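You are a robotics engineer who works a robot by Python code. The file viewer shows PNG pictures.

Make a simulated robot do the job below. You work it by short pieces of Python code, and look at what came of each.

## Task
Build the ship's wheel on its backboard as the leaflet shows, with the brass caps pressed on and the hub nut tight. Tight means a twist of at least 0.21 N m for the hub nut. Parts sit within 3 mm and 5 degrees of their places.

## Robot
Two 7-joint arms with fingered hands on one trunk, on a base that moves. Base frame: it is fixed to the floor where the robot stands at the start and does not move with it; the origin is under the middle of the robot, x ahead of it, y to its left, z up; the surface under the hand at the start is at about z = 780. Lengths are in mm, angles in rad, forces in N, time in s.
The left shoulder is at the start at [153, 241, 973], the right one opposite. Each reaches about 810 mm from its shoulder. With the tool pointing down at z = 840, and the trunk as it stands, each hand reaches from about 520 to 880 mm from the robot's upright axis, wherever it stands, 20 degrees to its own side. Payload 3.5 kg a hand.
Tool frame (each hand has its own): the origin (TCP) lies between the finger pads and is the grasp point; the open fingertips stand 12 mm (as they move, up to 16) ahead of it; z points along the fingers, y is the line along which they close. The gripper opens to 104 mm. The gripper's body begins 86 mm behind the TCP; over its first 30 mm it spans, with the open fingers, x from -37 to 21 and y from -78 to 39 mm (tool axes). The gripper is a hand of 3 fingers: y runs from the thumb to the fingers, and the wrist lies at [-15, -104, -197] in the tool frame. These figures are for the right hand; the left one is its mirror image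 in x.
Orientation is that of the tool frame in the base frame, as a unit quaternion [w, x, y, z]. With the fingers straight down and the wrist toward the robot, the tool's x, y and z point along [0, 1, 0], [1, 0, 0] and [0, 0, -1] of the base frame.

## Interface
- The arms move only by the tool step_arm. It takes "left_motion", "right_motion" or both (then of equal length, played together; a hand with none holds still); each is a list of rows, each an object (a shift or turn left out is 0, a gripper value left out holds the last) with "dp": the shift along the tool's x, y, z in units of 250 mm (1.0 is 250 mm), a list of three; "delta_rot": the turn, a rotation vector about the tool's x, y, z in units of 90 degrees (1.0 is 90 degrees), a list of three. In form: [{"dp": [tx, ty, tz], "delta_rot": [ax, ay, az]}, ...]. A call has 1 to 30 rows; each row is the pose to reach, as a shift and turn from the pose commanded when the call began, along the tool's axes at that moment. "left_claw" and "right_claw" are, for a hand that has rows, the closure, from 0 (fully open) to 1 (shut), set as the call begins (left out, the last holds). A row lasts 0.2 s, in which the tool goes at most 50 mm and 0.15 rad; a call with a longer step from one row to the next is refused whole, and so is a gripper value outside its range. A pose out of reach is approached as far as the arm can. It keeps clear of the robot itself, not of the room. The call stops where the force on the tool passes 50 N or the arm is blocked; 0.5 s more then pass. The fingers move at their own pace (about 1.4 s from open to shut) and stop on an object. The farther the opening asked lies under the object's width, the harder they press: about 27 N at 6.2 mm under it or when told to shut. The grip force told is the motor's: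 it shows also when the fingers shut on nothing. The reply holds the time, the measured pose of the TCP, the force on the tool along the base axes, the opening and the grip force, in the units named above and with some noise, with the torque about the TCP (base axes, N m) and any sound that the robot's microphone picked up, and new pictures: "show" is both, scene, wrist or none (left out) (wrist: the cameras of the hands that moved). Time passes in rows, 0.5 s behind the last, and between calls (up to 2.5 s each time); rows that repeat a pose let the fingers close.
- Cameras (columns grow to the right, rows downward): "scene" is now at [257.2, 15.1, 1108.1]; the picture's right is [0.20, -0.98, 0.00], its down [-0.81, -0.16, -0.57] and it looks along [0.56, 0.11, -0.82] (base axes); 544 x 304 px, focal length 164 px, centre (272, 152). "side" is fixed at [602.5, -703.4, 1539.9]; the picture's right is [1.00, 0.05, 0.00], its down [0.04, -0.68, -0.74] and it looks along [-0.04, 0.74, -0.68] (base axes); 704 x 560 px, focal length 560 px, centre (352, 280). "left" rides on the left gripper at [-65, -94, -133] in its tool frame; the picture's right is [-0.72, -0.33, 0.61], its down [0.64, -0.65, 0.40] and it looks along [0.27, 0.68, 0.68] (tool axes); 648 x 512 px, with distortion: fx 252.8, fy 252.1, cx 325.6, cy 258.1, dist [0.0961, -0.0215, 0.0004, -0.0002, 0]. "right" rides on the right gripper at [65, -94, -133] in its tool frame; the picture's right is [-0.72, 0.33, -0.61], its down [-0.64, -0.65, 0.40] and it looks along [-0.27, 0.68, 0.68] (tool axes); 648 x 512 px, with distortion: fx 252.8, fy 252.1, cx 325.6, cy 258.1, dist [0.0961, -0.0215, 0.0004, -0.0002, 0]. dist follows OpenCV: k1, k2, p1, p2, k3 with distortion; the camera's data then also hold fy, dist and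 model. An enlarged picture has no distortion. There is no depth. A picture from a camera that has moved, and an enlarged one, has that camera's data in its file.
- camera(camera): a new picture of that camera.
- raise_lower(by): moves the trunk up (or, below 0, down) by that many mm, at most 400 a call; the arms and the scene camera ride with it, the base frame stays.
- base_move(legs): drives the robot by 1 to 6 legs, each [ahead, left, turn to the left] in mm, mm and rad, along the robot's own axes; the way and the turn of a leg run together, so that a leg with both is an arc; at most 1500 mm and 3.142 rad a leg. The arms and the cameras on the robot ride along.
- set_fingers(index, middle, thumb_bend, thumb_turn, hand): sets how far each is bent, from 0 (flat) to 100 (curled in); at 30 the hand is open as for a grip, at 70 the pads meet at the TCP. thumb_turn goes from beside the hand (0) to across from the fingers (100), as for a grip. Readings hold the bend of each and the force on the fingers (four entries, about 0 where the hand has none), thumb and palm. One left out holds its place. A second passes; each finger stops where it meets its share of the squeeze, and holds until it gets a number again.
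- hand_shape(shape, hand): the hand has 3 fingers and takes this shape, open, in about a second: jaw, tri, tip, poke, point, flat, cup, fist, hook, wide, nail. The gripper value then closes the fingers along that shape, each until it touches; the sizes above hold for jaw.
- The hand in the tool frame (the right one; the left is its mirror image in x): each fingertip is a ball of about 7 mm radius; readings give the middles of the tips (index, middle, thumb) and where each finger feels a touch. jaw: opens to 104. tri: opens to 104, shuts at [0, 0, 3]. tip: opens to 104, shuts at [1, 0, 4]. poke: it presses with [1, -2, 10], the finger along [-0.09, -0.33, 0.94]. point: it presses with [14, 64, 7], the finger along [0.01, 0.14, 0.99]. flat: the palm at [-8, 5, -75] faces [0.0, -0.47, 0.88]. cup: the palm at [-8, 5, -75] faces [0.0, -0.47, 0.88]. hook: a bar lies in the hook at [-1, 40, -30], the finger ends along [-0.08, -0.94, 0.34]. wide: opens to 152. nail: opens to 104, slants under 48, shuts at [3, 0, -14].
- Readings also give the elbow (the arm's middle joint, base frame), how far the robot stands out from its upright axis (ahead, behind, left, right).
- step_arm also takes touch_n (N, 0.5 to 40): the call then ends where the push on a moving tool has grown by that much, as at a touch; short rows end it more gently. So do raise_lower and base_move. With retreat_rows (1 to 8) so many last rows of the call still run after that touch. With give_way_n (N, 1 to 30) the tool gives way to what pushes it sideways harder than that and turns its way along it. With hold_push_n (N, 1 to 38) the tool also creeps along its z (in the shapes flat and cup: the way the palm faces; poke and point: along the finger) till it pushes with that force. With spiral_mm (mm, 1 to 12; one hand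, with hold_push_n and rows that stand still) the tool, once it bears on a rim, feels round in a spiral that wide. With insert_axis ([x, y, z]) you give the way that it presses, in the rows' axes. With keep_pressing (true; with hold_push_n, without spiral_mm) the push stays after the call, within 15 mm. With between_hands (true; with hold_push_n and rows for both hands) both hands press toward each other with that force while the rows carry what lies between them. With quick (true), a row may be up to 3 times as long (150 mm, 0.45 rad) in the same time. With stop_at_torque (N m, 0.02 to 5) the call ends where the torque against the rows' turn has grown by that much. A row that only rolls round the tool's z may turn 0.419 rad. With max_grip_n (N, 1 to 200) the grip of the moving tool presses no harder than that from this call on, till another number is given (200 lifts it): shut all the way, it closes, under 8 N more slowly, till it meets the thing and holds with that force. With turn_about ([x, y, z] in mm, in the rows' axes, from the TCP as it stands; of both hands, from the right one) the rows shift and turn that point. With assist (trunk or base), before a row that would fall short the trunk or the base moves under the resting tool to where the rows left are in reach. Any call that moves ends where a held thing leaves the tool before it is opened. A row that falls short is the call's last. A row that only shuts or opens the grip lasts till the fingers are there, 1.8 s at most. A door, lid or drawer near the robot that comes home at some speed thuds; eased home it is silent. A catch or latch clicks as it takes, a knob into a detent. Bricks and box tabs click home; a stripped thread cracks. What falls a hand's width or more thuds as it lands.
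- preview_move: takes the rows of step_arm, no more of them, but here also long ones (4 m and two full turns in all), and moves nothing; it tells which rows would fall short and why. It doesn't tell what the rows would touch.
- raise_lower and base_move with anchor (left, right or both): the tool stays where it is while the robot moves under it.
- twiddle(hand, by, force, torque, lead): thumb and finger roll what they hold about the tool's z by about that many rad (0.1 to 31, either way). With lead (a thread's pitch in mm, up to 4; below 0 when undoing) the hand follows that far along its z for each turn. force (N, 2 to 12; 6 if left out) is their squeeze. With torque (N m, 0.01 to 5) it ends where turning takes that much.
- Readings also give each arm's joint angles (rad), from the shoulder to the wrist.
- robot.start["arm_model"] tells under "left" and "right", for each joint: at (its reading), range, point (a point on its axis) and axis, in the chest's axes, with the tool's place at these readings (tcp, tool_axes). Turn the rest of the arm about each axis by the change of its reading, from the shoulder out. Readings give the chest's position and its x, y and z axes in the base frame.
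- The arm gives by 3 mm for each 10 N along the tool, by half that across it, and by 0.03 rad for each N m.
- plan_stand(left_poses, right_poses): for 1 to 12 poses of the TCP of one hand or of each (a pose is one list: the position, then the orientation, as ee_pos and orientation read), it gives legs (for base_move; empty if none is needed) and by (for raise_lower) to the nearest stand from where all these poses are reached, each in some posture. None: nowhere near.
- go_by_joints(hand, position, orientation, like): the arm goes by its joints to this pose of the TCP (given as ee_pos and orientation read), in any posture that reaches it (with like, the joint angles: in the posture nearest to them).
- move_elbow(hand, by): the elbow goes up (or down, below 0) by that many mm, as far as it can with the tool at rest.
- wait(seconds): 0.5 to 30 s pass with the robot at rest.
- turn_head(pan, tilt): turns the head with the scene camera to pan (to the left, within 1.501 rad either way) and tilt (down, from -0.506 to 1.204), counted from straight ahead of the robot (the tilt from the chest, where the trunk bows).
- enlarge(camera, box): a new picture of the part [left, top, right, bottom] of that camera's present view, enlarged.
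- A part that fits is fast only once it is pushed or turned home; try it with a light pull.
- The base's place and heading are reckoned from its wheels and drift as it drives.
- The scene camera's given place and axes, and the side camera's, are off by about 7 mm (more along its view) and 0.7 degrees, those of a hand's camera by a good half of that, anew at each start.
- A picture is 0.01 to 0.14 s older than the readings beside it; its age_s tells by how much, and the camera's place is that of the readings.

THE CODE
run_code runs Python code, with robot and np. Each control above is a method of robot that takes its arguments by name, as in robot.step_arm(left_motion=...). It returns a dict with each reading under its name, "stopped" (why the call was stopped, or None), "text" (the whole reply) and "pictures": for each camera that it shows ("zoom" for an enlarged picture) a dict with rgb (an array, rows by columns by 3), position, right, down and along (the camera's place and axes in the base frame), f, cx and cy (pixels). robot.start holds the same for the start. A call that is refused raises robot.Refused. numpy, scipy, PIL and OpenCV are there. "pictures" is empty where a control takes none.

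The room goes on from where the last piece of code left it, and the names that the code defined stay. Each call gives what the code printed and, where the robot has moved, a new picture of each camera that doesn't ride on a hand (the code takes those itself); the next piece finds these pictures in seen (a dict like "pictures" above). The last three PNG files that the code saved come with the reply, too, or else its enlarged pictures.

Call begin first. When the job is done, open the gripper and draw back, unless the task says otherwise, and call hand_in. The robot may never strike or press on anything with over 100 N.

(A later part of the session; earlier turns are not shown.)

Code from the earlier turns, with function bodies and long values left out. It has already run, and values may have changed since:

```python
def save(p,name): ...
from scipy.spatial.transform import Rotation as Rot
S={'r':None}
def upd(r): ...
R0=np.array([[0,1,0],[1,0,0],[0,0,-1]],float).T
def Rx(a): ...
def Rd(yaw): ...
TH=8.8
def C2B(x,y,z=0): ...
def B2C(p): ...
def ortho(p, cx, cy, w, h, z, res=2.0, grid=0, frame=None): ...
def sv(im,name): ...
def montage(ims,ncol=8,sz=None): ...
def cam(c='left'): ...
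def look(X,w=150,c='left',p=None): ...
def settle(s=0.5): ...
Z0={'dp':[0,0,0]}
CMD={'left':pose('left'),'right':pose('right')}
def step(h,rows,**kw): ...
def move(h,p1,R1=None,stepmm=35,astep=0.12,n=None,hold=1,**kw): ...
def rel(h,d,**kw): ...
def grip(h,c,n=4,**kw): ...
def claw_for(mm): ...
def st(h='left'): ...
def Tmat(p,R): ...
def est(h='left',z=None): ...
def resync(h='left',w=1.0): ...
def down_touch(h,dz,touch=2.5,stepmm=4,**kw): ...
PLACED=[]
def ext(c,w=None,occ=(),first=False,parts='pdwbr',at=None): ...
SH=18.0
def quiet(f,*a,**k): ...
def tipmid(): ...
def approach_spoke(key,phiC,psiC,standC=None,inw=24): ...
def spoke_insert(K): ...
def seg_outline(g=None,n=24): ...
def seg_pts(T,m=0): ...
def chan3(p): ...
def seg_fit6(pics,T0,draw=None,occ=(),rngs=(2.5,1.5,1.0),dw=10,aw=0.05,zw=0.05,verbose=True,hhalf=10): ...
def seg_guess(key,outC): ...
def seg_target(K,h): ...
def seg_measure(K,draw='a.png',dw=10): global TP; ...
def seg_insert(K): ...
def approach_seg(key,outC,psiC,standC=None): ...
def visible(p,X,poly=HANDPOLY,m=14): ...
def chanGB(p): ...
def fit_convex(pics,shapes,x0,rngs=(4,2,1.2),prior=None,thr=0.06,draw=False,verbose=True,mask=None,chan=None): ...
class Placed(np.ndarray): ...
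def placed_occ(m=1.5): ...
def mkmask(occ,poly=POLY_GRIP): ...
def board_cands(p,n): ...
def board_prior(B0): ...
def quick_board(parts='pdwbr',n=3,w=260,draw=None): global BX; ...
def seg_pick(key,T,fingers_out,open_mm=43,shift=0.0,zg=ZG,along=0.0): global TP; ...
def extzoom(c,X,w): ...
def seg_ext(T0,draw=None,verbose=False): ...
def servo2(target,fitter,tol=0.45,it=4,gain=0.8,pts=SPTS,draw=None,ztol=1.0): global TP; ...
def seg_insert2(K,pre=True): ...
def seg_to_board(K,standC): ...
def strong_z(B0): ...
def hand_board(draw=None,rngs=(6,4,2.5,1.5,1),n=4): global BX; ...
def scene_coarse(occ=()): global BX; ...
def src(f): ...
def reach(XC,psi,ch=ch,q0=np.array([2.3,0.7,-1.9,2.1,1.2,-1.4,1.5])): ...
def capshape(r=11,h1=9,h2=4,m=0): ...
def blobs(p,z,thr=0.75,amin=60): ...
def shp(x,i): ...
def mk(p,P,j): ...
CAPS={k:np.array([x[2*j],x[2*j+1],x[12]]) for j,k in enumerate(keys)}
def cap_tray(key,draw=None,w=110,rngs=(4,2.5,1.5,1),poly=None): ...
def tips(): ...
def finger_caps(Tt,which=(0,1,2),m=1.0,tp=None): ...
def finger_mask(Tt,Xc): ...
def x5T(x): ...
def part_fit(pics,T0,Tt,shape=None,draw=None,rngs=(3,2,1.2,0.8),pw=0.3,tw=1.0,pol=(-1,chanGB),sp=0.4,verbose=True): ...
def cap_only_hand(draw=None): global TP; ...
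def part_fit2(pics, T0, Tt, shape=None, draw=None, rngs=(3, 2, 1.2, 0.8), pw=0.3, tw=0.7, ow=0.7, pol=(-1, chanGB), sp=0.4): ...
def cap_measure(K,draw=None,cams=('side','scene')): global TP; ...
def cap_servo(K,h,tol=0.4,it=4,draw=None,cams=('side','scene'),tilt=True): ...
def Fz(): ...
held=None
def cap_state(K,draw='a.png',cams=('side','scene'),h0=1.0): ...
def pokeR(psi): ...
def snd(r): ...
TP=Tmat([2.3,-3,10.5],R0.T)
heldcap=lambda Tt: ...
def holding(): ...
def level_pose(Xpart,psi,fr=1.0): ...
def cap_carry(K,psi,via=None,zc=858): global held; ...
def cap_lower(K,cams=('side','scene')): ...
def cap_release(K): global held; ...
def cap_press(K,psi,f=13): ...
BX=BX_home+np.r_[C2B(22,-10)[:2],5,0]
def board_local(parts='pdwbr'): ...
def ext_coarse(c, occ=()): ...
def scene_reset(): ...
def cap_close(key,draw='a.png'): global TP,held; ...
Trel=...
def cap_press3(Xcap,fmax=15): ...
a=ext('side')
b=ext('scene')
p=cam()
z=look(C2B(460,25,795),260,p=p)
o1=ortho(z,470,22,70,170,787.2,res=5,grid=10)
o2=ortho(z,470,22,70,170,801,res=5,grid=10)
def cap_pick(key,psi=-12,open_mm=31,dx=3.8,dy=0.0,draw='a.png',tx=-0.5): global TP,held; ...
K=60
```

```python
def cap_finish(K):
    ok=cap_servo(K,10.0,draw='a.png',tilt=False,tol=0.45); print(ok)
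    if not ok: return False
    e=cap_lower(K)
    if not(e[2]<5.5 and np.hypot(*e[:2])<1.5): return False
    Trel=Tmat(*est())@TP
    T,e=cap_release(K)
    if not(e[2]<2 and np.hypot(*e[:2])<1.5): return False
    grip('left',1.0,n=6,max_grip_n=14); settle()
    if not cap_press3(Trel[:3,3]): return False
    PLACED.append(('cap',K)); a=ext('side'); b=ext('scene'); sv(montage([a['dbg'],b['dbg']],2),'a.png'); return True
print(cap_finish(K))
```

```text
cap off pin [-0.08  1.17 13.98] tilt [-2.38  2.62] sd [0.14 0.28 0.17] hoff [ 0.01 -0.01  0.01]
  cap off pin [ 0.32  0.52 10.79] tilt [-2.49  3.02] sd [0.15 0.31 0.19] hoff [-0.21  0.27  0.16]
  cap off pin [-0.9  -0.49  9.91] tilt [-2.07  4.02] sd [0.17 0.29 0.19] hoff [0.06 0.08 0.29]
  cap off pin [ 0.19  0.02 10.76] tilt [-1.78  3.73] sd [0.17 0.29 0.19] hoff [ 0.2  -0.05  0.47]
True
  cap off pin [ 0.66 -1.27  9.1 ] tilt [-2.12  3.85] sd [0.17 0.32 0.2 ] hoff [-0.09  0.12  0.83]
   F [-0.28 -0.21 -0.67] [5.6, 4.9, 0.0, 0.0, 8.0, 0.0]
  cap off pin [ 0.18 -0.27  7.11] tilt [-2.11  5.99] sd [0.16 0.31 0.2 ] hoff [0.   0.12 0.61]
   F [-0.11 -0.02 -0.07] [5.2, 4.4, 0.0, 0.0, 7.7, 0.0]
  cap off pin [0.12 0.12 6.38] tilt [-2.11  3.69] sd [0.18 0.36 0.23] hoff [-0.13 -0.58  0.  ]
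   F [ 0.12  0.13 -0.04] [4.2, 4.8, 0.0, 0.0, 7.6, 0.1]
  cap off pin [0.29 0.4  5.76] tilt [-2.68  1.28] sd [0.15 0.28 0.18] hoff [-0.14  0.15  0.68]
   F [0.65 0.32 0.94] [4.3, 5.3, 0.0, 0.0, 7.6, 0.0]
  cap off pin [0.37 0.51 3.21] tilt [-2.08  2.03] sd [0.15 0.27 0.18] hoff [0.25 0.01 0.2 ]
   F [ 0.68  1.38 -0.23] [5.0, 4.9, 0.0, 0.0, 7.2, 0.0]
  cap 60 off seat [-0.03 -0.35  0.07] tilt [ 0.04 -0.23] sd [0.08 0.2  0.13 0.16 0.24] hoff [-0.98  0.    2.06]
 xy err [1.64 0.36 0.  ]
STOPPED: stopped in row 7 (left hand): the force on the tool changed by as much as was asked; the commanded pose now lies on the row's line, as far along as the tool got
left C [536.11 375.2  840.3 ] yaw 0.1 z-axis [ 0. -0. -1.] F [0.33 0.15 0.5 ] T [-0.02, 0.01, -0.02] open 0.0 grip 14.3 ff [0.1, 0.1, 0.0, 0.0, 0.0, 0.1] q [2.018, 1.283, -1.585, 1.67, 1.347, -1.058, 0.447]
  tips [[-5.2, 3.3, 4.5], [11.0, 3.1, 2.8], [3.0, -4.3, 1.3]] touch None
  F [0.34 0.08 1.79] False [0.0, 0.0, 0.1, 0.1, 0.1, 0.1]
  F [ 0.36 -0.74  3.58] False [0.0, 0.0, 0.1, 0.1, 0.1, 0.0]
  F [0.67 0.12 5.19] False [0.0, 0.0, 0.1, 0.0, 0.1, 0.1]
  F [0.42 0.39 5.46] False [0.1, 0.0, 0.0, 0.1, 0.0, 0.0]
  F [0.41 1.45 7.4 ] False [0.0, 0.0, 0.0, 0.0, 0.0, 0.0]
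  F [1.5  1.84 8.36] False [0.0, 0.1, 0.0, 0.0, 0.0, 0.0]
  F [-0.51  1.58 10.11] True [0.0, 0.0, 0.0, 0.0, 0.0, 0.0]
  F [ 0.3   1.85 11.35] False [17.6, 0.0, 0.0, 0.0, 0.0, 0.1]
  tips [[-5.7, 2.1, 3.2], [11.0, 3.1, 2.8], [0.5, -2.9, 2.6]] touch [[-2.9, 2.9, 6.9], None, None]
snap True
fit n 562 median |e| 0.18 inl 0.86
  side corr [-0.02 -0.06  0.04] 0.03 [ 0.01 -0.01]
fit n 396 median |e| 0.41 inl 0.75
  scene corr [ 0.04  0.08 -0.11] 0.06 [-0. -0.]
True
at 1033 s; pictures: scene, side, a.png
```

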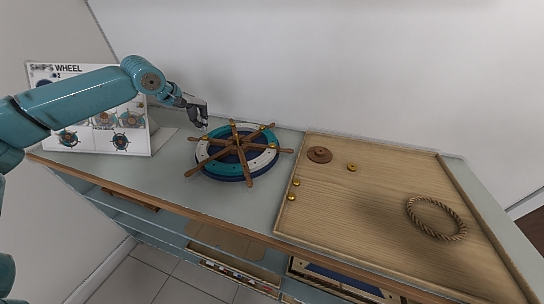

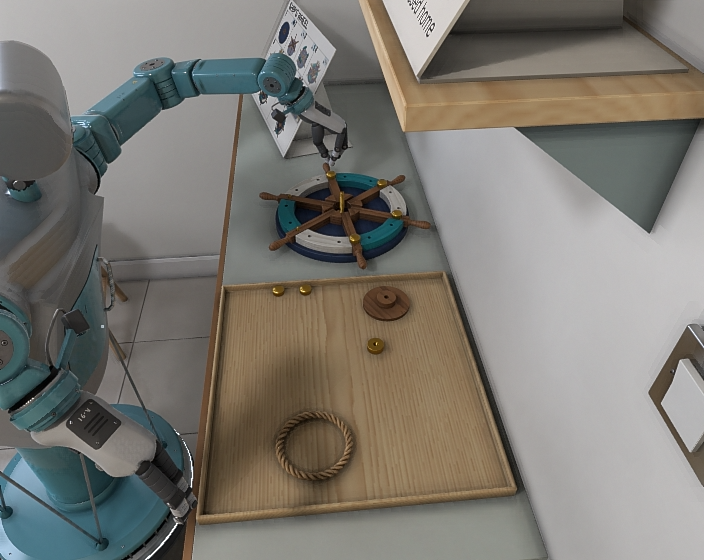

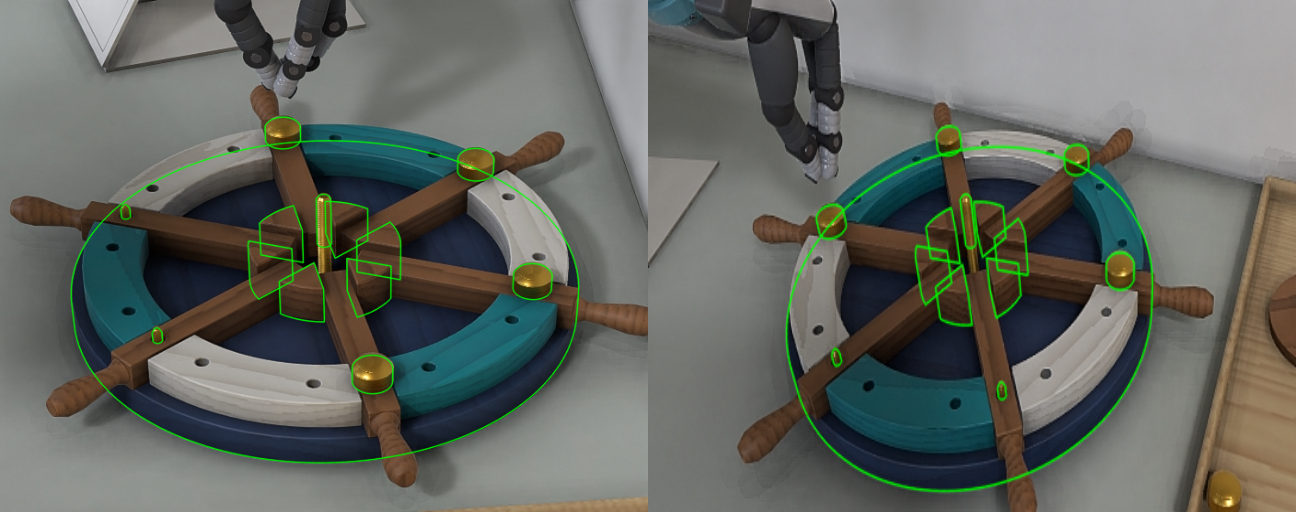

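```python
p=CMD['left'][0]; move('left',[p[0],p[1],888]); move('left',C2B(470,150,888),hold=0)
K=120
if cap_pick('e'):
    CAPS.pop('e')
    if cap_carry(K,-10,zc=862): cap_measure(K,'a.png')
```

```text
fit n 68 median |e| 0.06 inl 0.97
 cap e [469.77  17.38 787.2 ] change [-0.44  0.29  0.  ]
 xy err [-0.21  0.36  0.  ]
left C [469.02  13.71 798.1 ] yaw -12.0 z-axis [ 0.01 -0.   -1.  ] F [0.3  0.66 4.1 ] T [-0.03, 0.03, -0.02] open 31.4 grip 0.0 ff [1.2, 0.0, 0.0, 0.1, 2.7, 0.0] q [1.958, 0.567, -1.644, 2.077, 0.937, -1.353, 1.386]
  tips [[-6.1, 22.5, 4.5], [10.6, 22.7, 4.7], [-0.1, -23.5, 3.3]] touch [[-10.1, 23.4, 11.6], None, [-2.9, -27.1, 11.7]]
left C [468.48  13.49 798.3 ] yaw -12.1 z-axis [ 0.01 -0.   -1.  ] F [-1.09  0.78  4.  ] T [0.01, 0.09, 0.01] open 13.8 grip 7.5 ff [3.0, 3.4, 0.1, 0.0, 9.9, 0.0] q [1.958, 0.567, -1.644, 2.077, 0.941, -1.353, 1.386]
  tips [[-7.1, 9.6, 3.7], [10.6, 14.5, 3.3], [0.2, -17.8, 3.3]] touch [[-2.6, 6.6, 3.4], [10.2, 8.6, 1.9], [-0.3, -17.2, 7.1]]
left C [468.69  13.56 811.8 ] yaw -12.0 z-axis [ 0.01 -0.   -1.  ] F [ 0.51  0.02 -0.3 ] T [0.01, -0.02, -0.01] open 14.6 grip 5.4 ff [3.1, 3.3, 0.0, 0.1, 4.5, 0.1] q [1.979, 0.569, -1.62, 2.079, 0.974, -1.372, 1.372]
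  tips [[-6.5, 9.9, 3.7], [11.0, 13.6, 4.4], [0.2, -17.8, 3.3]] touch [[-1.5, 7.2, 3.6], [9.1, 8.9, 2.8], [1.5, -13.2, 2.8]]
fit n 70 median |e| 0.07 inl 0.99
  part [467.08  17.67 801.62] tilt C [-5.87  9.74] sd [0.64 0.37 0.74 0.81 0.67]
  TP [ 4.11 -2.36 10.1 ] [ 8.3  -7.36]
left C [442.1  294.13 842.3 ] yaw -9.9 z-axis [-0.05  0.09 -0.99] F [ 0.24 -0.44 -0.5 ] T [0.02, 0.0, -0.02] open 15.1 grip 5.1 ff [2.3, 3.7, 0.0, 0.0, 4.5, 0.0] q [1.986, 1.391, -1.492, 2.152, 1.279, -1.246, 0.602]
  tips [[-6.0, 10.3, 3.4], [11.0, 12.5, 4.4], [0.6, -18.3, 2.9]] touch [[-1.9, 6.7, 3.5], [9.1, 9.2, 2.8], [2.3, -13.0, 2.8]]
elbow [ 133.71  476.76 1009.7 ]
  cap off pin [ 2.1   1.19 15.8 ] tilt [0.83 0.86] sd [0.1  0.23 0.16] hoff [-0.88  0.55  0.04]
at 1060 s; pictures: scene, side, a.png
```

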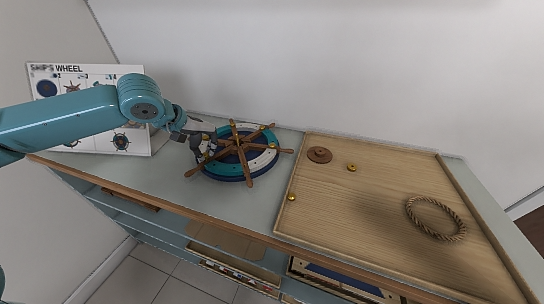

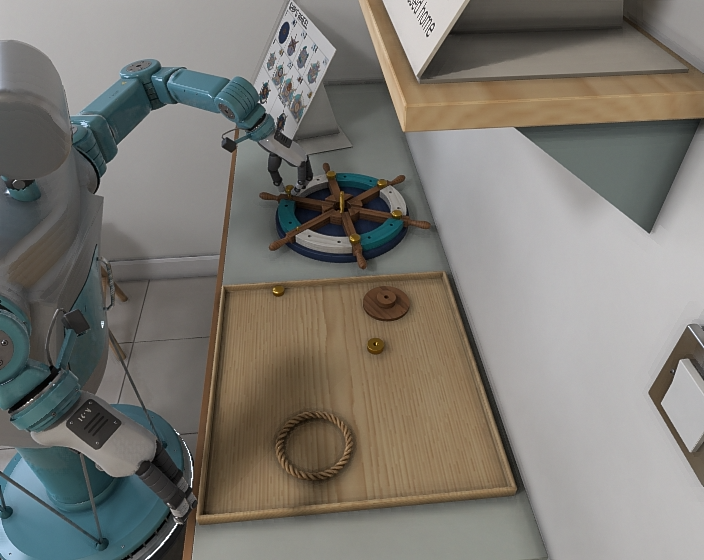

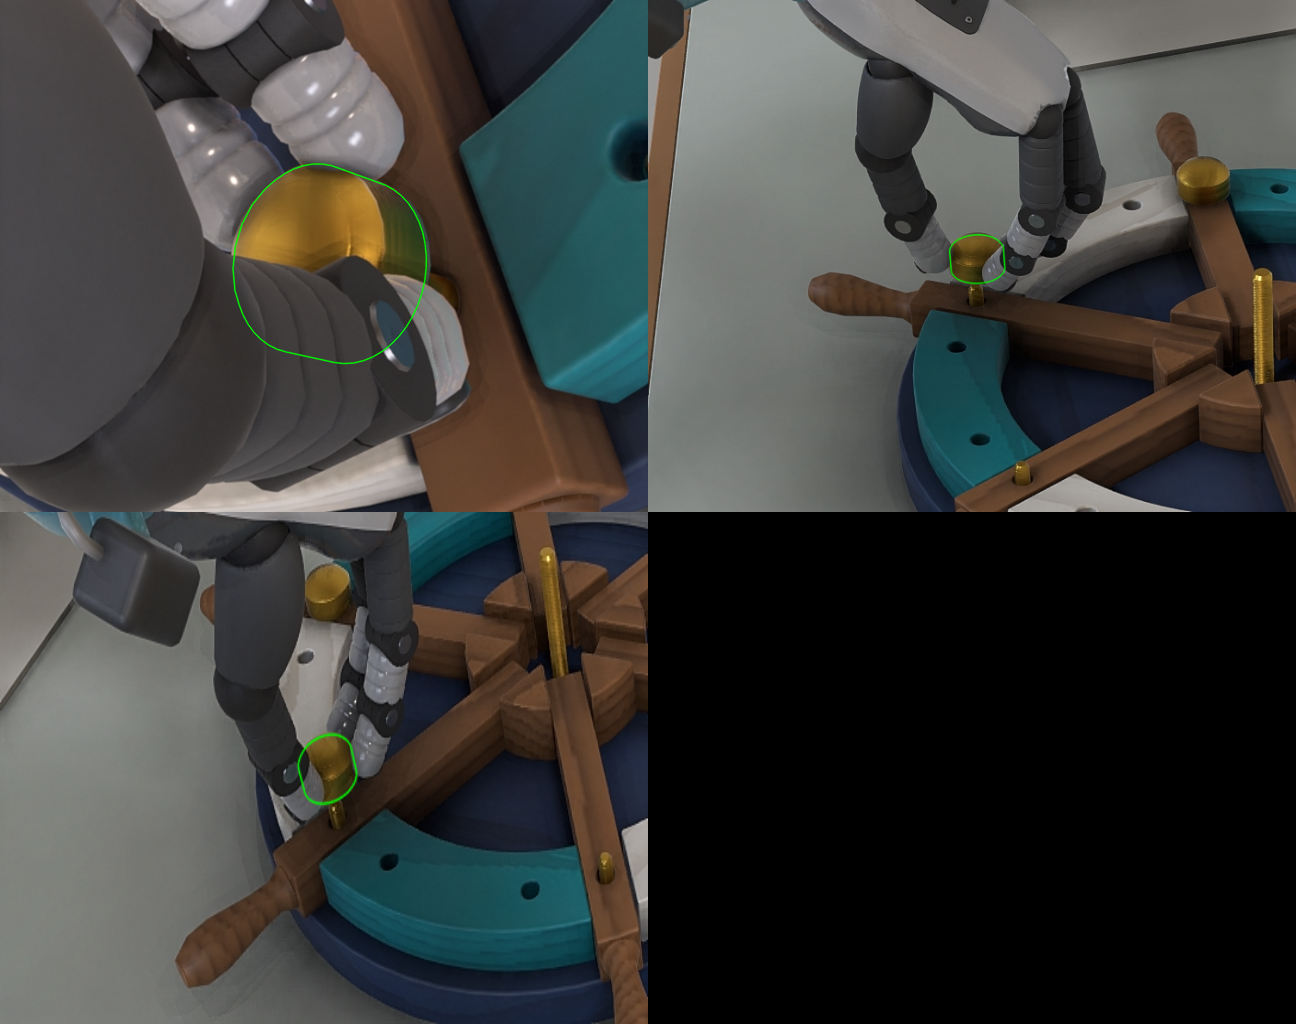

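```python
print(cap_finish(K))
```

```text
cap off pin [ 2.09  1.13 15.84] tilt [0.74 0.67] sd [0.09 0.24 0.16] hoff [-0.89  0.6   0.04]
  cap off pin [-0.22  0.06 10.66] tilt [1.41 1.35] sd [0.1  0.24 0.17] hoff [0.01 0.58 0.13]
True
  cap off pin [-0.29  0.09  9.39] tilt [2.49 1.07] sd [0.09 0.25 0.17] hoff [-0.48  0.78  0.13]
   F [ 0.02 -0.02 -0.36] [2.3, 3.6, 0.0, 0.1, 4.4, 0.0]
  cap off pin [-0.02 -0.22  7.73] tilt [2.19 1.17] sd [0.1  0.24 0.17] hoff [-0.42  1.03  0.13]
   F [ 0.09 -0.17 -0.68] [2.3, 3.6, 0.0, 0.0, 4.5, 0.0]
  cap off pin [ 0.2  -0.06  6.41] tilt [ 2.42 -0.05] sd [0.1  0.26 0.17] hoff [-0.32  0.29  0.17]
   F [-0.19  0.38 -0.06] [2.4, 3.7, 0.0, 0.1, 4.4, 0.1]
  cap off pin [0.31 0.06 4.91] tilt [ 2.51 -0.8 ] sd [0.09 0.23 0.16] hoff [-0.36  0.9   0.13]
   F [ 0.35  0.21 -0.09] [2.2, 3.7, 0.1, 0.0, 4.5, 0.0]
  cap off pin [0.35 0.01 3.39] tilt [ 2.6  -0.69] sd [0.1  0.24 0.17] hoff [-0.    0.97  0.25]
   F [0.01 0.08 0.12] [2.1, 3.7, 0.0, 0.1, 4.5, 0.1]
  cap 120 off seat [0.05 0.3  0.14] tilt [0.94 1.19] sd [0.08 0.17 0.12 0.15 0.24] hoff [-0.87  0.53  1.51]
 xy err [-0.56 -0.89  0.  ]
STOPPED: stopped in row 7 (left hand): the force on the tool changed by as much as was asked; the commanded pose now lies on the row's line, as far along as the tool got
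left C [438.32 295.22 840.3 ] yaw -10.1 z-axis [ 0.  0. -1.] F [-0.11 -0.08  0.2 ] T [-0.01, -0.04, 0.02] open 0.0 grip 14.8 ff [0.1, 0.0, 0.1, 0.0, 0.1, 0.1] q [1.932, 1.473, -1.464, 2.171, 1.302, -1.119, 0.585]
  tips [[-5.4, 5.3, 4.4], [11.2, 1.5, 2.9], [0.4, -2.6, 2.5]] touch None
  F [-0.06  0.46  1.93] False [0.1, 0.1, 0.1, 0.1, 0.0, 0.1]
  F [-0.29  0.9   4.05] False [0.0, 0.0, 0.0, 0.0, 0.0, 0.0]
  F [-0.5   0.23  6.15] False [0.0, 0.0, 0.0, 0.1, 0.0, 0.0]
  F [-0.42  0.51  6.6 ] False [0.0, 0.0, 0.0, 0.1, 0.1, 0.0]
  F [-1.03  0.4   8.  ] False [0.1, 0.1, 0.0, 0.0, 0.0, 0.0]
  F [-0.41 -0.53 10.04] True [0.0, 0.0, 0.1, 0.0, 0.1, 0.1]
  F [-2.1   0.97 11.66] False [0.0, 0.1, 0.1, 0.0, 0.1, 0.1]
  tips [[-5.4, 5.3, 4.4], [11.2, 1.5, 2.9], [0.4, -2.6, 2.5]] touch None
snap True
fit n 607 median |e| 0.20 inl 0.84
  side corr [-0.01  0.02 -0.04] 0.03 [0.02 0.01]
fit n 389 median |e| 0.42 inl 0.69
  scene corr [ 0.    0.01 -0.06] 0.03 [0.   0.01]
True
at 1085 s; pictures: scene, side, a.png
```

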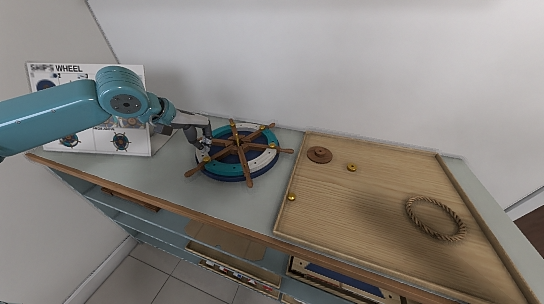

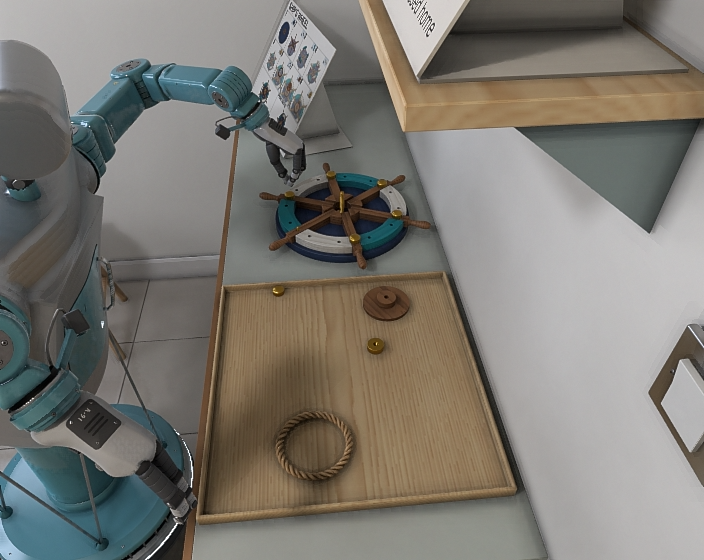

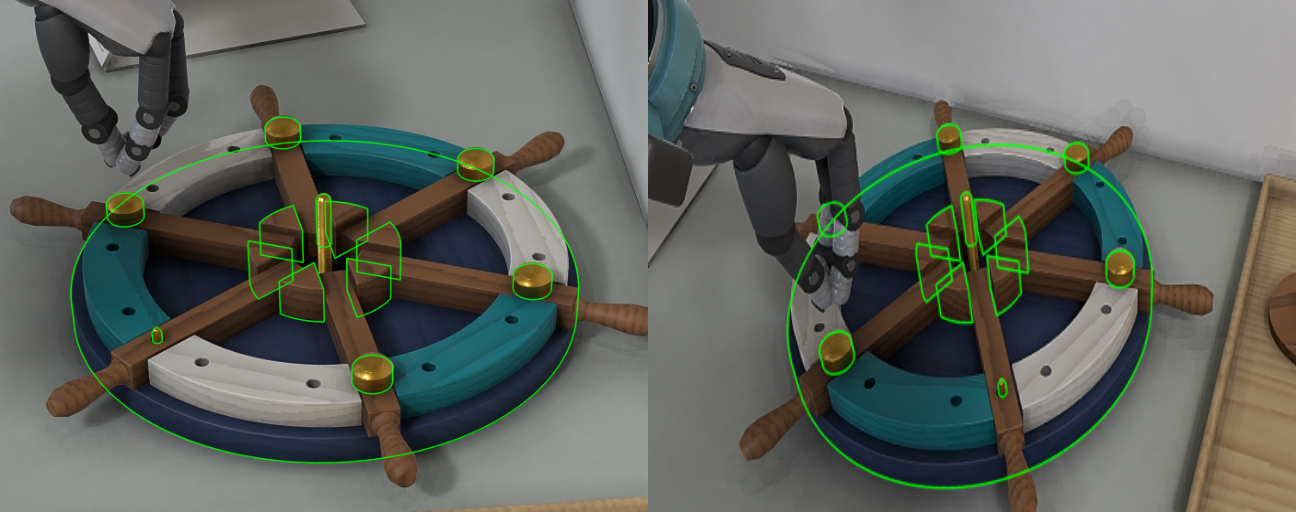

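```python
p=CMD['left'][0]; move('left',[p[0],p[1],880])
K=180
if cap_pick('d',psi=-13,dx=3.3):
    CAPS.pop('d')
    if cap_carry(K,-15,zc=858): cap_measure(K,'a.png')
```

```text
fit n 71 median |e| 0.07 inl 0.99
 cap d [417.23  18.51 787.2 ] change [-0.8   0.47  0.  ]
 xy err [-1.    0.27  0.  ]
 xy err [-0.14  0.29  0.  ]
left C [418.17  14.7  798.1 ] yaw -12.9 z-axis [ 0.01 -0.01 -1.  ] F [ 0.48 -0.18  5.5 ] T [-0.02, 0.14, -0.02] open 30.0 grip 0.2 ff [0.0, 0.0, 0.0, 0.1, 5.8, 0.0] q [1.894, 0.6, -1.576, 2.274, 0.899, -1.489, 1.477]
  tips [[-5.6, 22.9, 3.8], [11.2, 23.0, 3.3], [0.3, -23.1, 2.9]] touch [None, None, [-4.0, -27.1, 12.2]]
too high
OFF by [-0.54  1.2  -4.5 ] 0.2 deg
 -1.92, 1.204]
right_elbow: [135.2, -582.7, 998.9]
left joints allow a turn about the tool's z of: [4.014, -1.745]
trunk travel left (down, up): [-104.0, 650.0]
robot x, y, heading: [-75.0, -67.5, 0.158]
stands out: [566.0, 240.0, 445.0, 609.0]
chest position: [42.3, -47.9, 1009.6]
chest axes: [[0.9299, 0.148, -0.3366], [-0.1572, 0.9876, 0.0], [0.3324, 0.0529, 0.9417]]
head pan, tilt: [0.353, 0.7]
at 1103 s; pictures: scene, side, 3100_zoom.png, 3104_zoom.png, 3108_zoom.png
```

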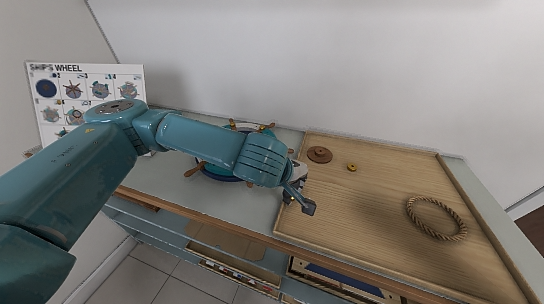

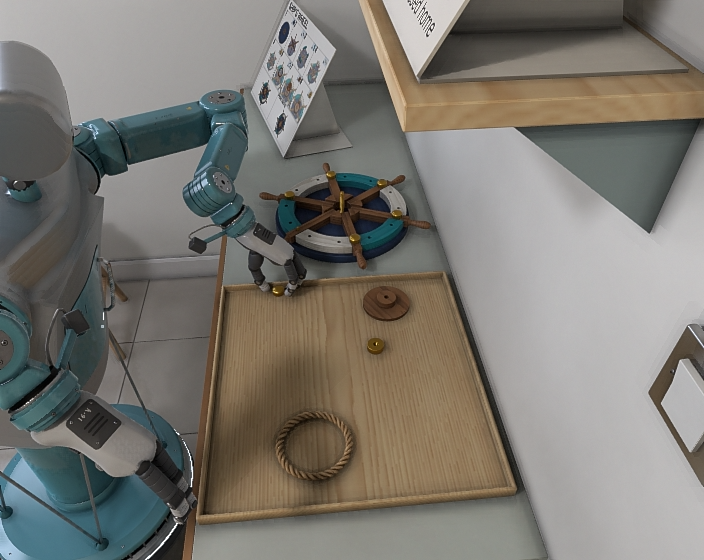

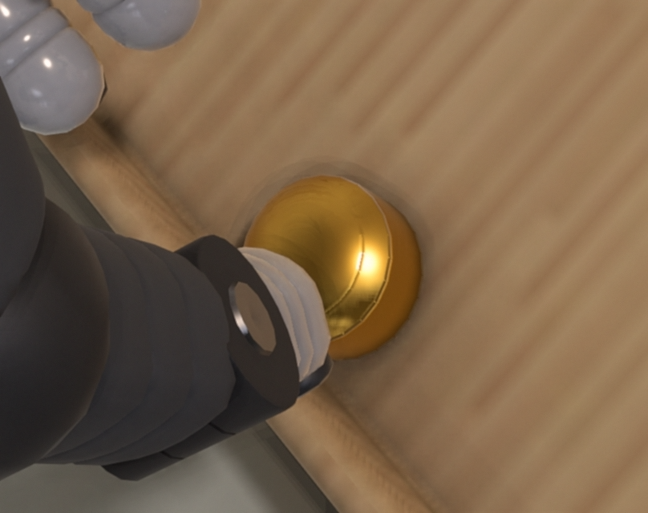

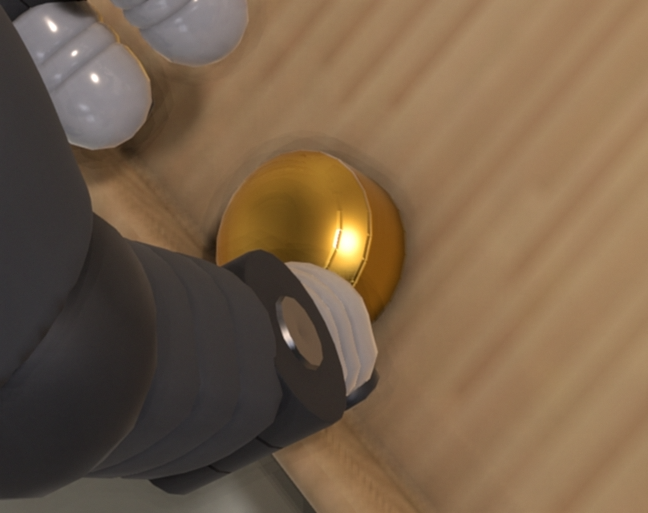

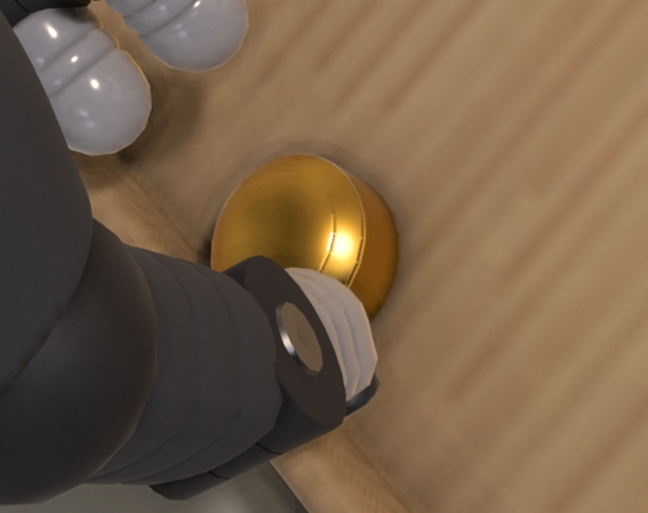

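```python
settle(); resync('left'); st()
R=Rd(TH-13)@Rx(-0.2); G=CAPS['d']-R@np.array([3.3,0,0]); G[2]=802
move('left',G,R,hold=2); settle(); st()
def cap_close(key,draw='a.png'):
    global TP,held
    r=step('left',[Z0]*6,hold_push_n=4.5); st(); tips()
    if (est()[0][2]+S['r']['left_ee_pos'][2])/2>800: print('too high'); return False
    r=step('left',[Z0]*8,hold_push_n=4.5,left_claw=1.0,max_grip_n=7); st(); tips()
    CMD['left']=(CMD['left'][0]-[0,0,1.4],CMD['left'][1])
    r=rel('left',[0,0,7],stepmm=2,hold=1); settle()
    if r['stopped'] or not holding(): print('lost'); st(); return False
    r=rel('left',[0,0,9],stepmm=3,hold=1); settle(1.0); st(); tips(); resync('left',0.5)
    if r['stopped'] or not holding(): print('lost'); return False
    tp=np.array(S['r']['left_fingertips']); TP=Tmat([2.5,(tp[0,1]+tp[1,1])/4+tp[2,1]/2+0.6,10.5],R0.T); cap_only_hand(draw)
    held=heldcap; return True
if cap_close('d'):
    CAPS.pop('d')
    if cap_carry(K,-15,zc=858): cap_measure(K,'a.png')
```

```text
left C [417.25  15.95 800.8 ] yaw -12.9 z-axis [ 0.01 -0.01 -1.  ] F [-0.65  0.4   1.4 ] T [-0.03, -0.03, -0.01] open 31.9 grip 0.0 ff [0.0, 0.0, 0.0, 0.1, 0.1, 0.0] q [1.899, 0.599, -1.569, 2.276, 0.908, -1.494, 1.475]
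left C [417.17  16.07 800.9 ] yaw -12.9 z-axis [ 0.  0. -1.] F [ 1.35 -0.41  0.4 ] T [0.01, -0.05, -0.03] open 31.9 grip 0.0 ff [0.1, 0.0, 0.0, 0.1, 0.0, 0.0] q [1.902, 0.593, -1.569, 2.271, 0.915, -1.501, 1.47]
left C [417.64  16.5  797.9 ] yaw -12.9 z-axis [ 0.  0. -1.] F [-0.78  0.22  5.7 ] T [0.01, 0.16, -0.01] open 29.1 grip 0.1 ff [0.0, 0.0, 0.0, 0.1, 5.5, 0.0] q [1.894, 0.595, -1.573, 2.269, 0.906, -1.496, 1.47]
  tips [[-6.1, 22.1, 4.5], [11.3, 22.3, 3.8], [0.6, -23.9, 3.3]] touch [None, None, [-2.7, -26.9, 12.0]]
left C [415.32  15.24 798.1 ] yaw -12.9 z-axis [ 0.  0. -1.] F [-1.41  0.02  4.6 ] T [0.0, 0.14, -0.02] open 15.8 grip 6.7 ff [2.9, 2.2, 0.0, 0.0, 10.5, 0.0] q [1.892, 0.595, -1.573, 2.271, 0.906, -1.497, 1.47]
  tips [[-6.6, 14.6, 4.4], [11.5, 13.8, 3.5], [0.0, -16.5, 2.7]] touch [[-3.4, 10.8, 4.2], [8.7, 10.3, 3.0], [-0.8, -16.4, 8.5]]
left C [417.41  16.94 813.1 ] yaw -12.9 z-axis [ 0.  0. -1.] F [-0.57  0.9   0.4 ] T [-0.01, -0.01, -0.03] open 16.6 grip 4.3 ff [2.8, 2.4, 0.1, 0.0, 4.8, 0.0] q [1.918, 0.595, -1.541, 2.272, 0.949, -1.517, 1.459]
  tips [[-6.6, 14.6, 4.4], [10.9, 14.7, 4.1], [0.0, -16.5, 2.7]] touch [[-2.8, 8.8, 3.6], [9.0, 10.4, 3.5], [1.2, -10.8, 2.8]]
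fit n 76 median |e| 0.09 inl 0.99
  part [416.28  19.22 803.77] tilt C [-0.45 -0.54] sd [0.49 0.22 0.57 0.47 0.45]
  TP [ 2.87 -1.3  10.47] [-0.41 -0.17]
left C [460.12 170.62 844.  ] yaw -15.4 z-axis [-0.01 -0.   -1.  ] F [ 0.45 -0.37  0.2 ] T [-0.01, -0.03, -0.01] open 16.8 grip 5.3 ff [2.3, 2.5, 0.0, 0.0, 4.7, 0.0] q [1.927, 1.11, -1.435, 2.201, 1.185, -1.251, 0.873]
  tips [[-7.6, 12.7, 2.6], [11.6, 14.0, 4.1], [0.8, -17.0, 3.2]] touch [[-3.8, 8.8, 2.7], [8.1, 9.8, 2.4], [0.5, -13.2, 2.9]]
elbow [ 211.49  444.48 1006.2 ]
  cap off pin [ 2.53 -1.25 16.25] tilt [-1.97 -1.2 ] sd [0.1  0.19 0.13] hoff [-1.67  1.08  0.19]
at 1119 s; pictures: scene, side, a.png
```

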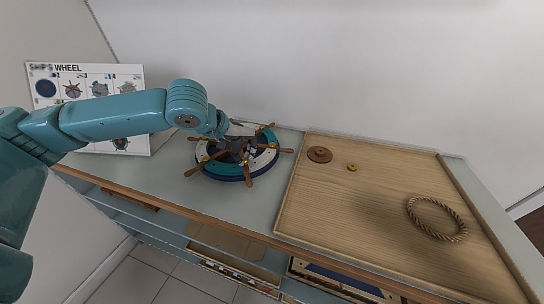

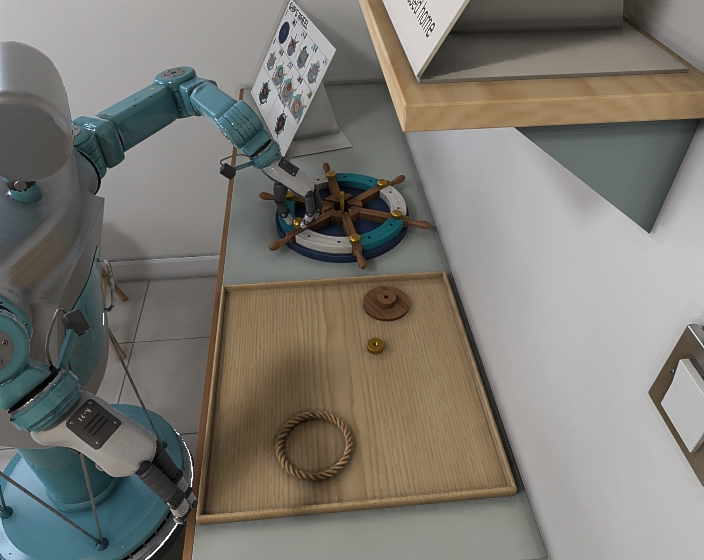

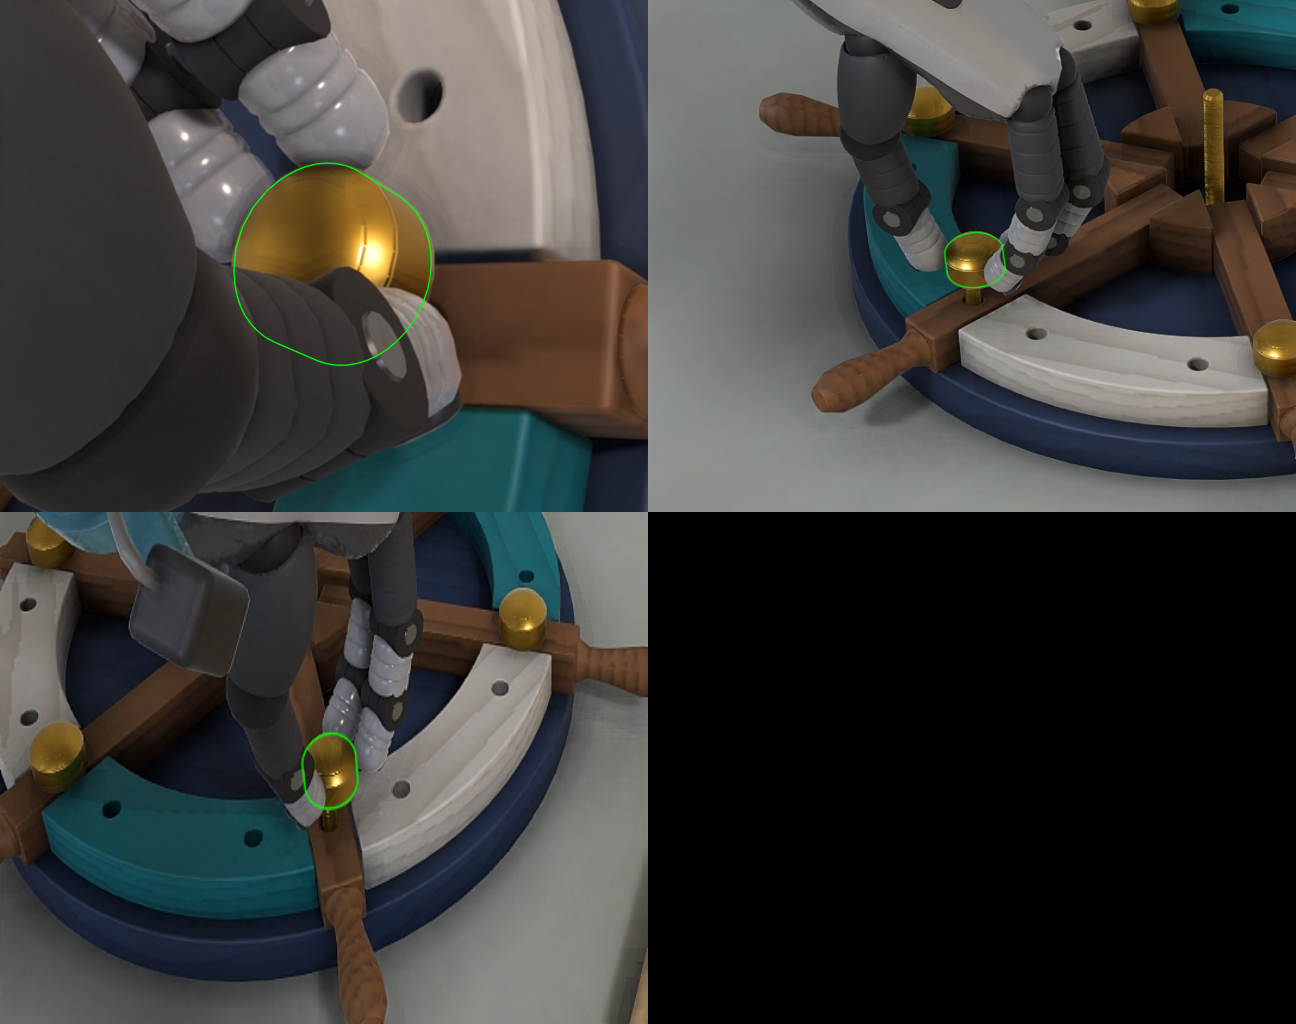

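```python
print(cap_finish(K))
```

```text
cap off pin [ 2.52 -1.31 16.32] tilt [-2.39 -1.01] sd [0.09 0.2  0.14] hoff [-1.63  1.13  0.11]
  cap off pin [ 0.65 -0.23 10.47] tilt [-2.61 -1.46] sd [0.09 0.17 0.13] hoff [-1.69  1.2   0.1 ]
  cap off pin [ 0.33  0.95 10.17] tilt [-2.38 -1.22] sd [0.09 0.18 0.15] hoff [-1.96  0.76  0.16]
  cap off pin [-0.28 -0.53 10.07] tilt [-2.25 -1.15] sd [0.09 0.15 0.13] hoff [-2.19  0.31  0.05]
  cap off pin [-0.57  0.53  9.81] tilt [-2.66 -1.31] sd [0.09 0.17 0.13] hoff [-1.64  1.34  0.1 ]
False
False
at 1123 s; pictures: scene, side, a.png
```

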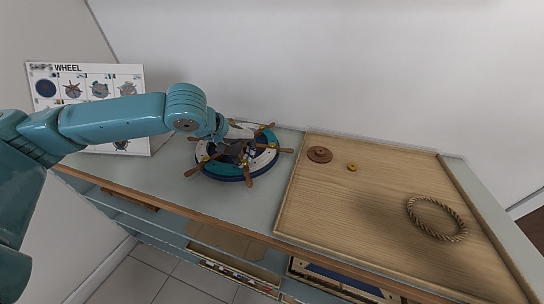

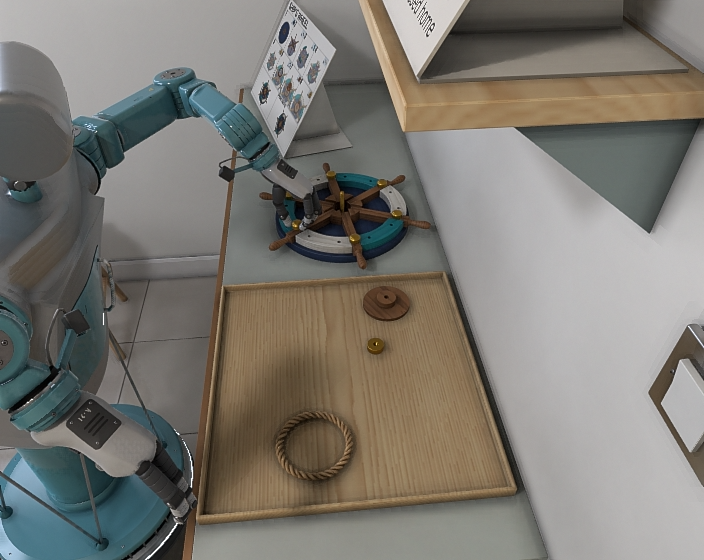

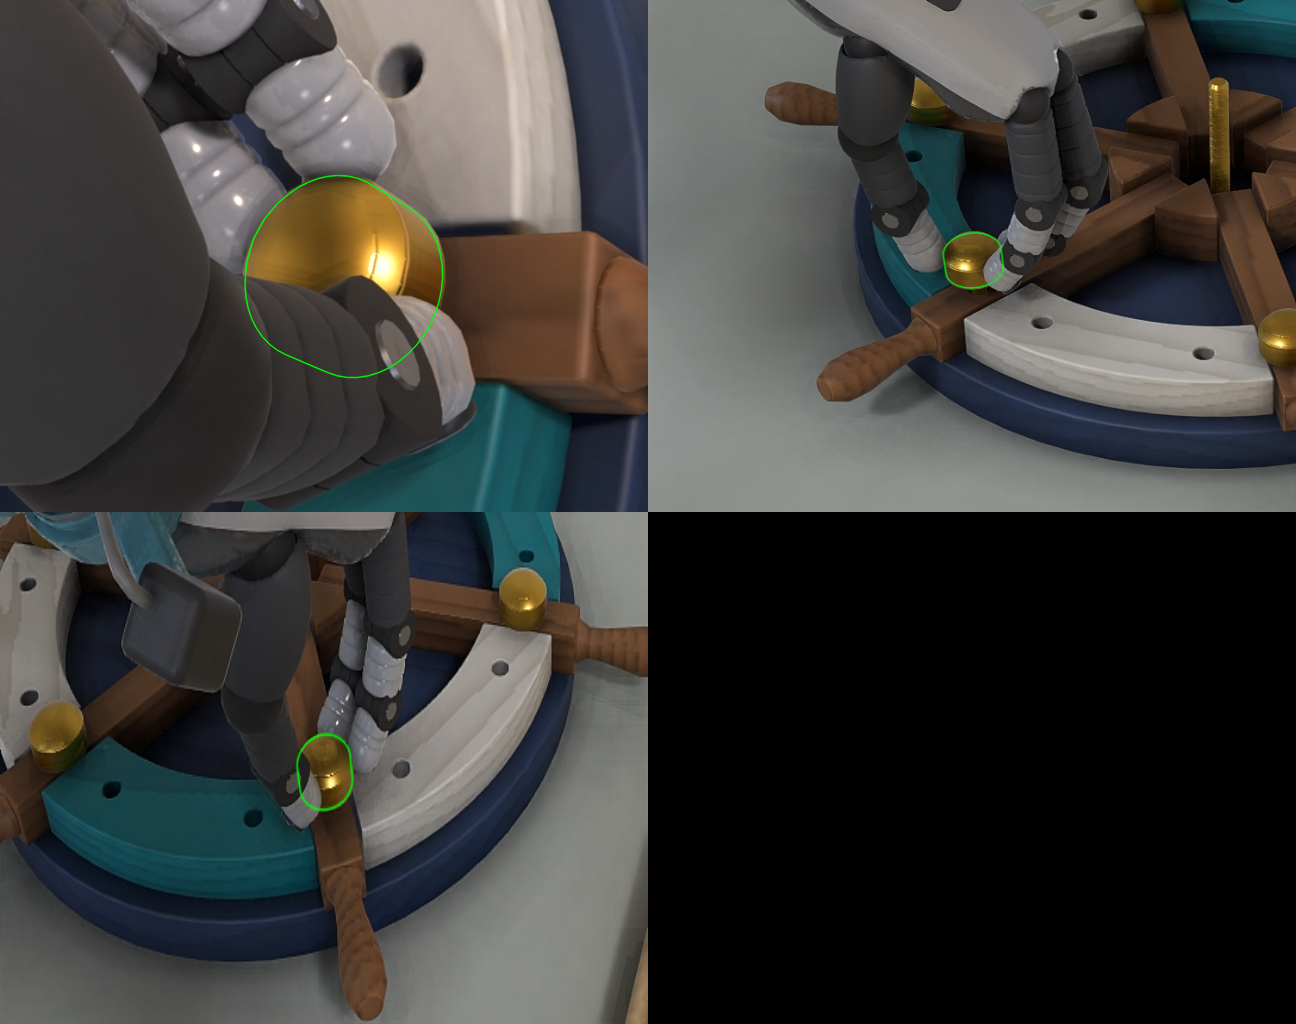

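```python
rel('left',[0.3,-0.25,0],hold=1); settle()
print(cap_finish(K))
```

```text
cap off pin [-0.54  0.47  9.88] tilt [-2.98 -1.21] sd [0.09 0.18 0.14] hoff [-1.63  1.1   0.1 ]
  cap off pin [-0.15 -0.28  9.56] tilt [-3.24 -1.28] sd [0.09 0.17 0.13] hoff [-1.77  0.76  0.09]
True
  cap off pin [ 0.36 -0.08  8.02] tilt [-3.3  -1.61] sd [0.09 0.17 0.12] hoff [-1.7   0.51  0.08]
   F [-0.34  0.07 -0.48] [2.7, 2.6, 0.0, 0.0, 5.0, 0.0]
  cap off pin [0.6  0.4  6.41] tilt [-3.52 -2.83] sd [0.09 0.18 0.13] hoff [-2.17  0.96  0.04]
   F [-0.28  0.48  0.06] [2.7, 2.4, 0.0, 0.0, 4.9, 0.0]
  cap off pin [0.73 0.62 4.74] tilt [-4.96 -4.92] sd [0.1  0.17 0.13] hoff [-1.52  0.91 -0.  ]
   F [-0.67  0.91  0.61] [2.1, 2.4, 0.1, 0.0, 4.9, 0.0]
  cap off pin [0.79 0.58 2.73] tilt [-5.75 -4.33] sd [0.11 0.21 0.15] hoff [-2.26  0.6   0.05]
   F [-0.01  0.66  0.4 ] [2.1, 2.6, 0.0, 0.0, 4.8, 0.1]
  cap 180 off seat [-0.15 -0.09  0.67] tilt [ 0.42 -0.24] sd [0.1  0.11 0.08 0.22 0.28] hoff [-1.65  0.55  0.77]
 xy err [-0.36 -0.21  0.  ]
STOPPED: stopped in row 7 (left hand): the force on the tool changed by as much as was asked; the commanded pose now lies on the row's line, as far along as the tool got
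left C [460.15 173.45 839.6 ] yaw -15.5 z-axis [ 0.  0. -1.] F [-0.94 -0.87  0.2 ] T [0.02, 0.01, 0.02] open 0.0 grip 13.7 ff [0.1, 0.0, 0.0, 0.1, 0.1, 0.0] q [1.895, 1.117, -1.431, 2.201, 1.159, -1.239, 0.869]
  tips [[-5.9, 2.3, 3.9], [11.3, 1.0, 3.0], [2.0, -3.7, 1.7]] touch None
  F [-0.07 -0.09  1.96] False [0.0, 0.1, 0.0, 0.0, 0.0, 0.0]
  F [-0.5   0.36  4.22] False [0.1, 0.0, 0.0, 0.1, 0.0, 0.0]
  F [0.04 0.33 4.07] False [0.0, 0.1, 0.1, 0.0, 0.0, 0.1]
  F [-0.34  1.04  6.29] False [0.0, 0.1, 0.1, 0.1, 0.1, 0.1]
  F [-1.04  0.79  7.82] False [0.1, 0.1, 0.0, 0.1, 0.0, 0.0]
  F [-0.83  1.4  10.48] True [0.0, 0.1, 0.0, 0.1, 0.0, 0.1]
  F [-1.28  1.36 11.78] False [0.0, 0.1, 0.0, 0.0, 0.0, 0.0]
  tips [[-5.9, 2.3, 3.9], [11.3, 1.0, 3.0], [2.0, -3.7, 1.7]] touch None
snap True
fit n 619 median |e| 0.21 inl 0.83
  side corr [ 0.1   0.9  -0.74] -0.04 [-0.11  0.1 ]
fit n 357 median |e| 0.03 inl 0.73
  scene corr [-0.05  0.12  0.05] -0.09 [0.01 0.02]
True
at 1147 s; pictures: scene, side, a.png
```

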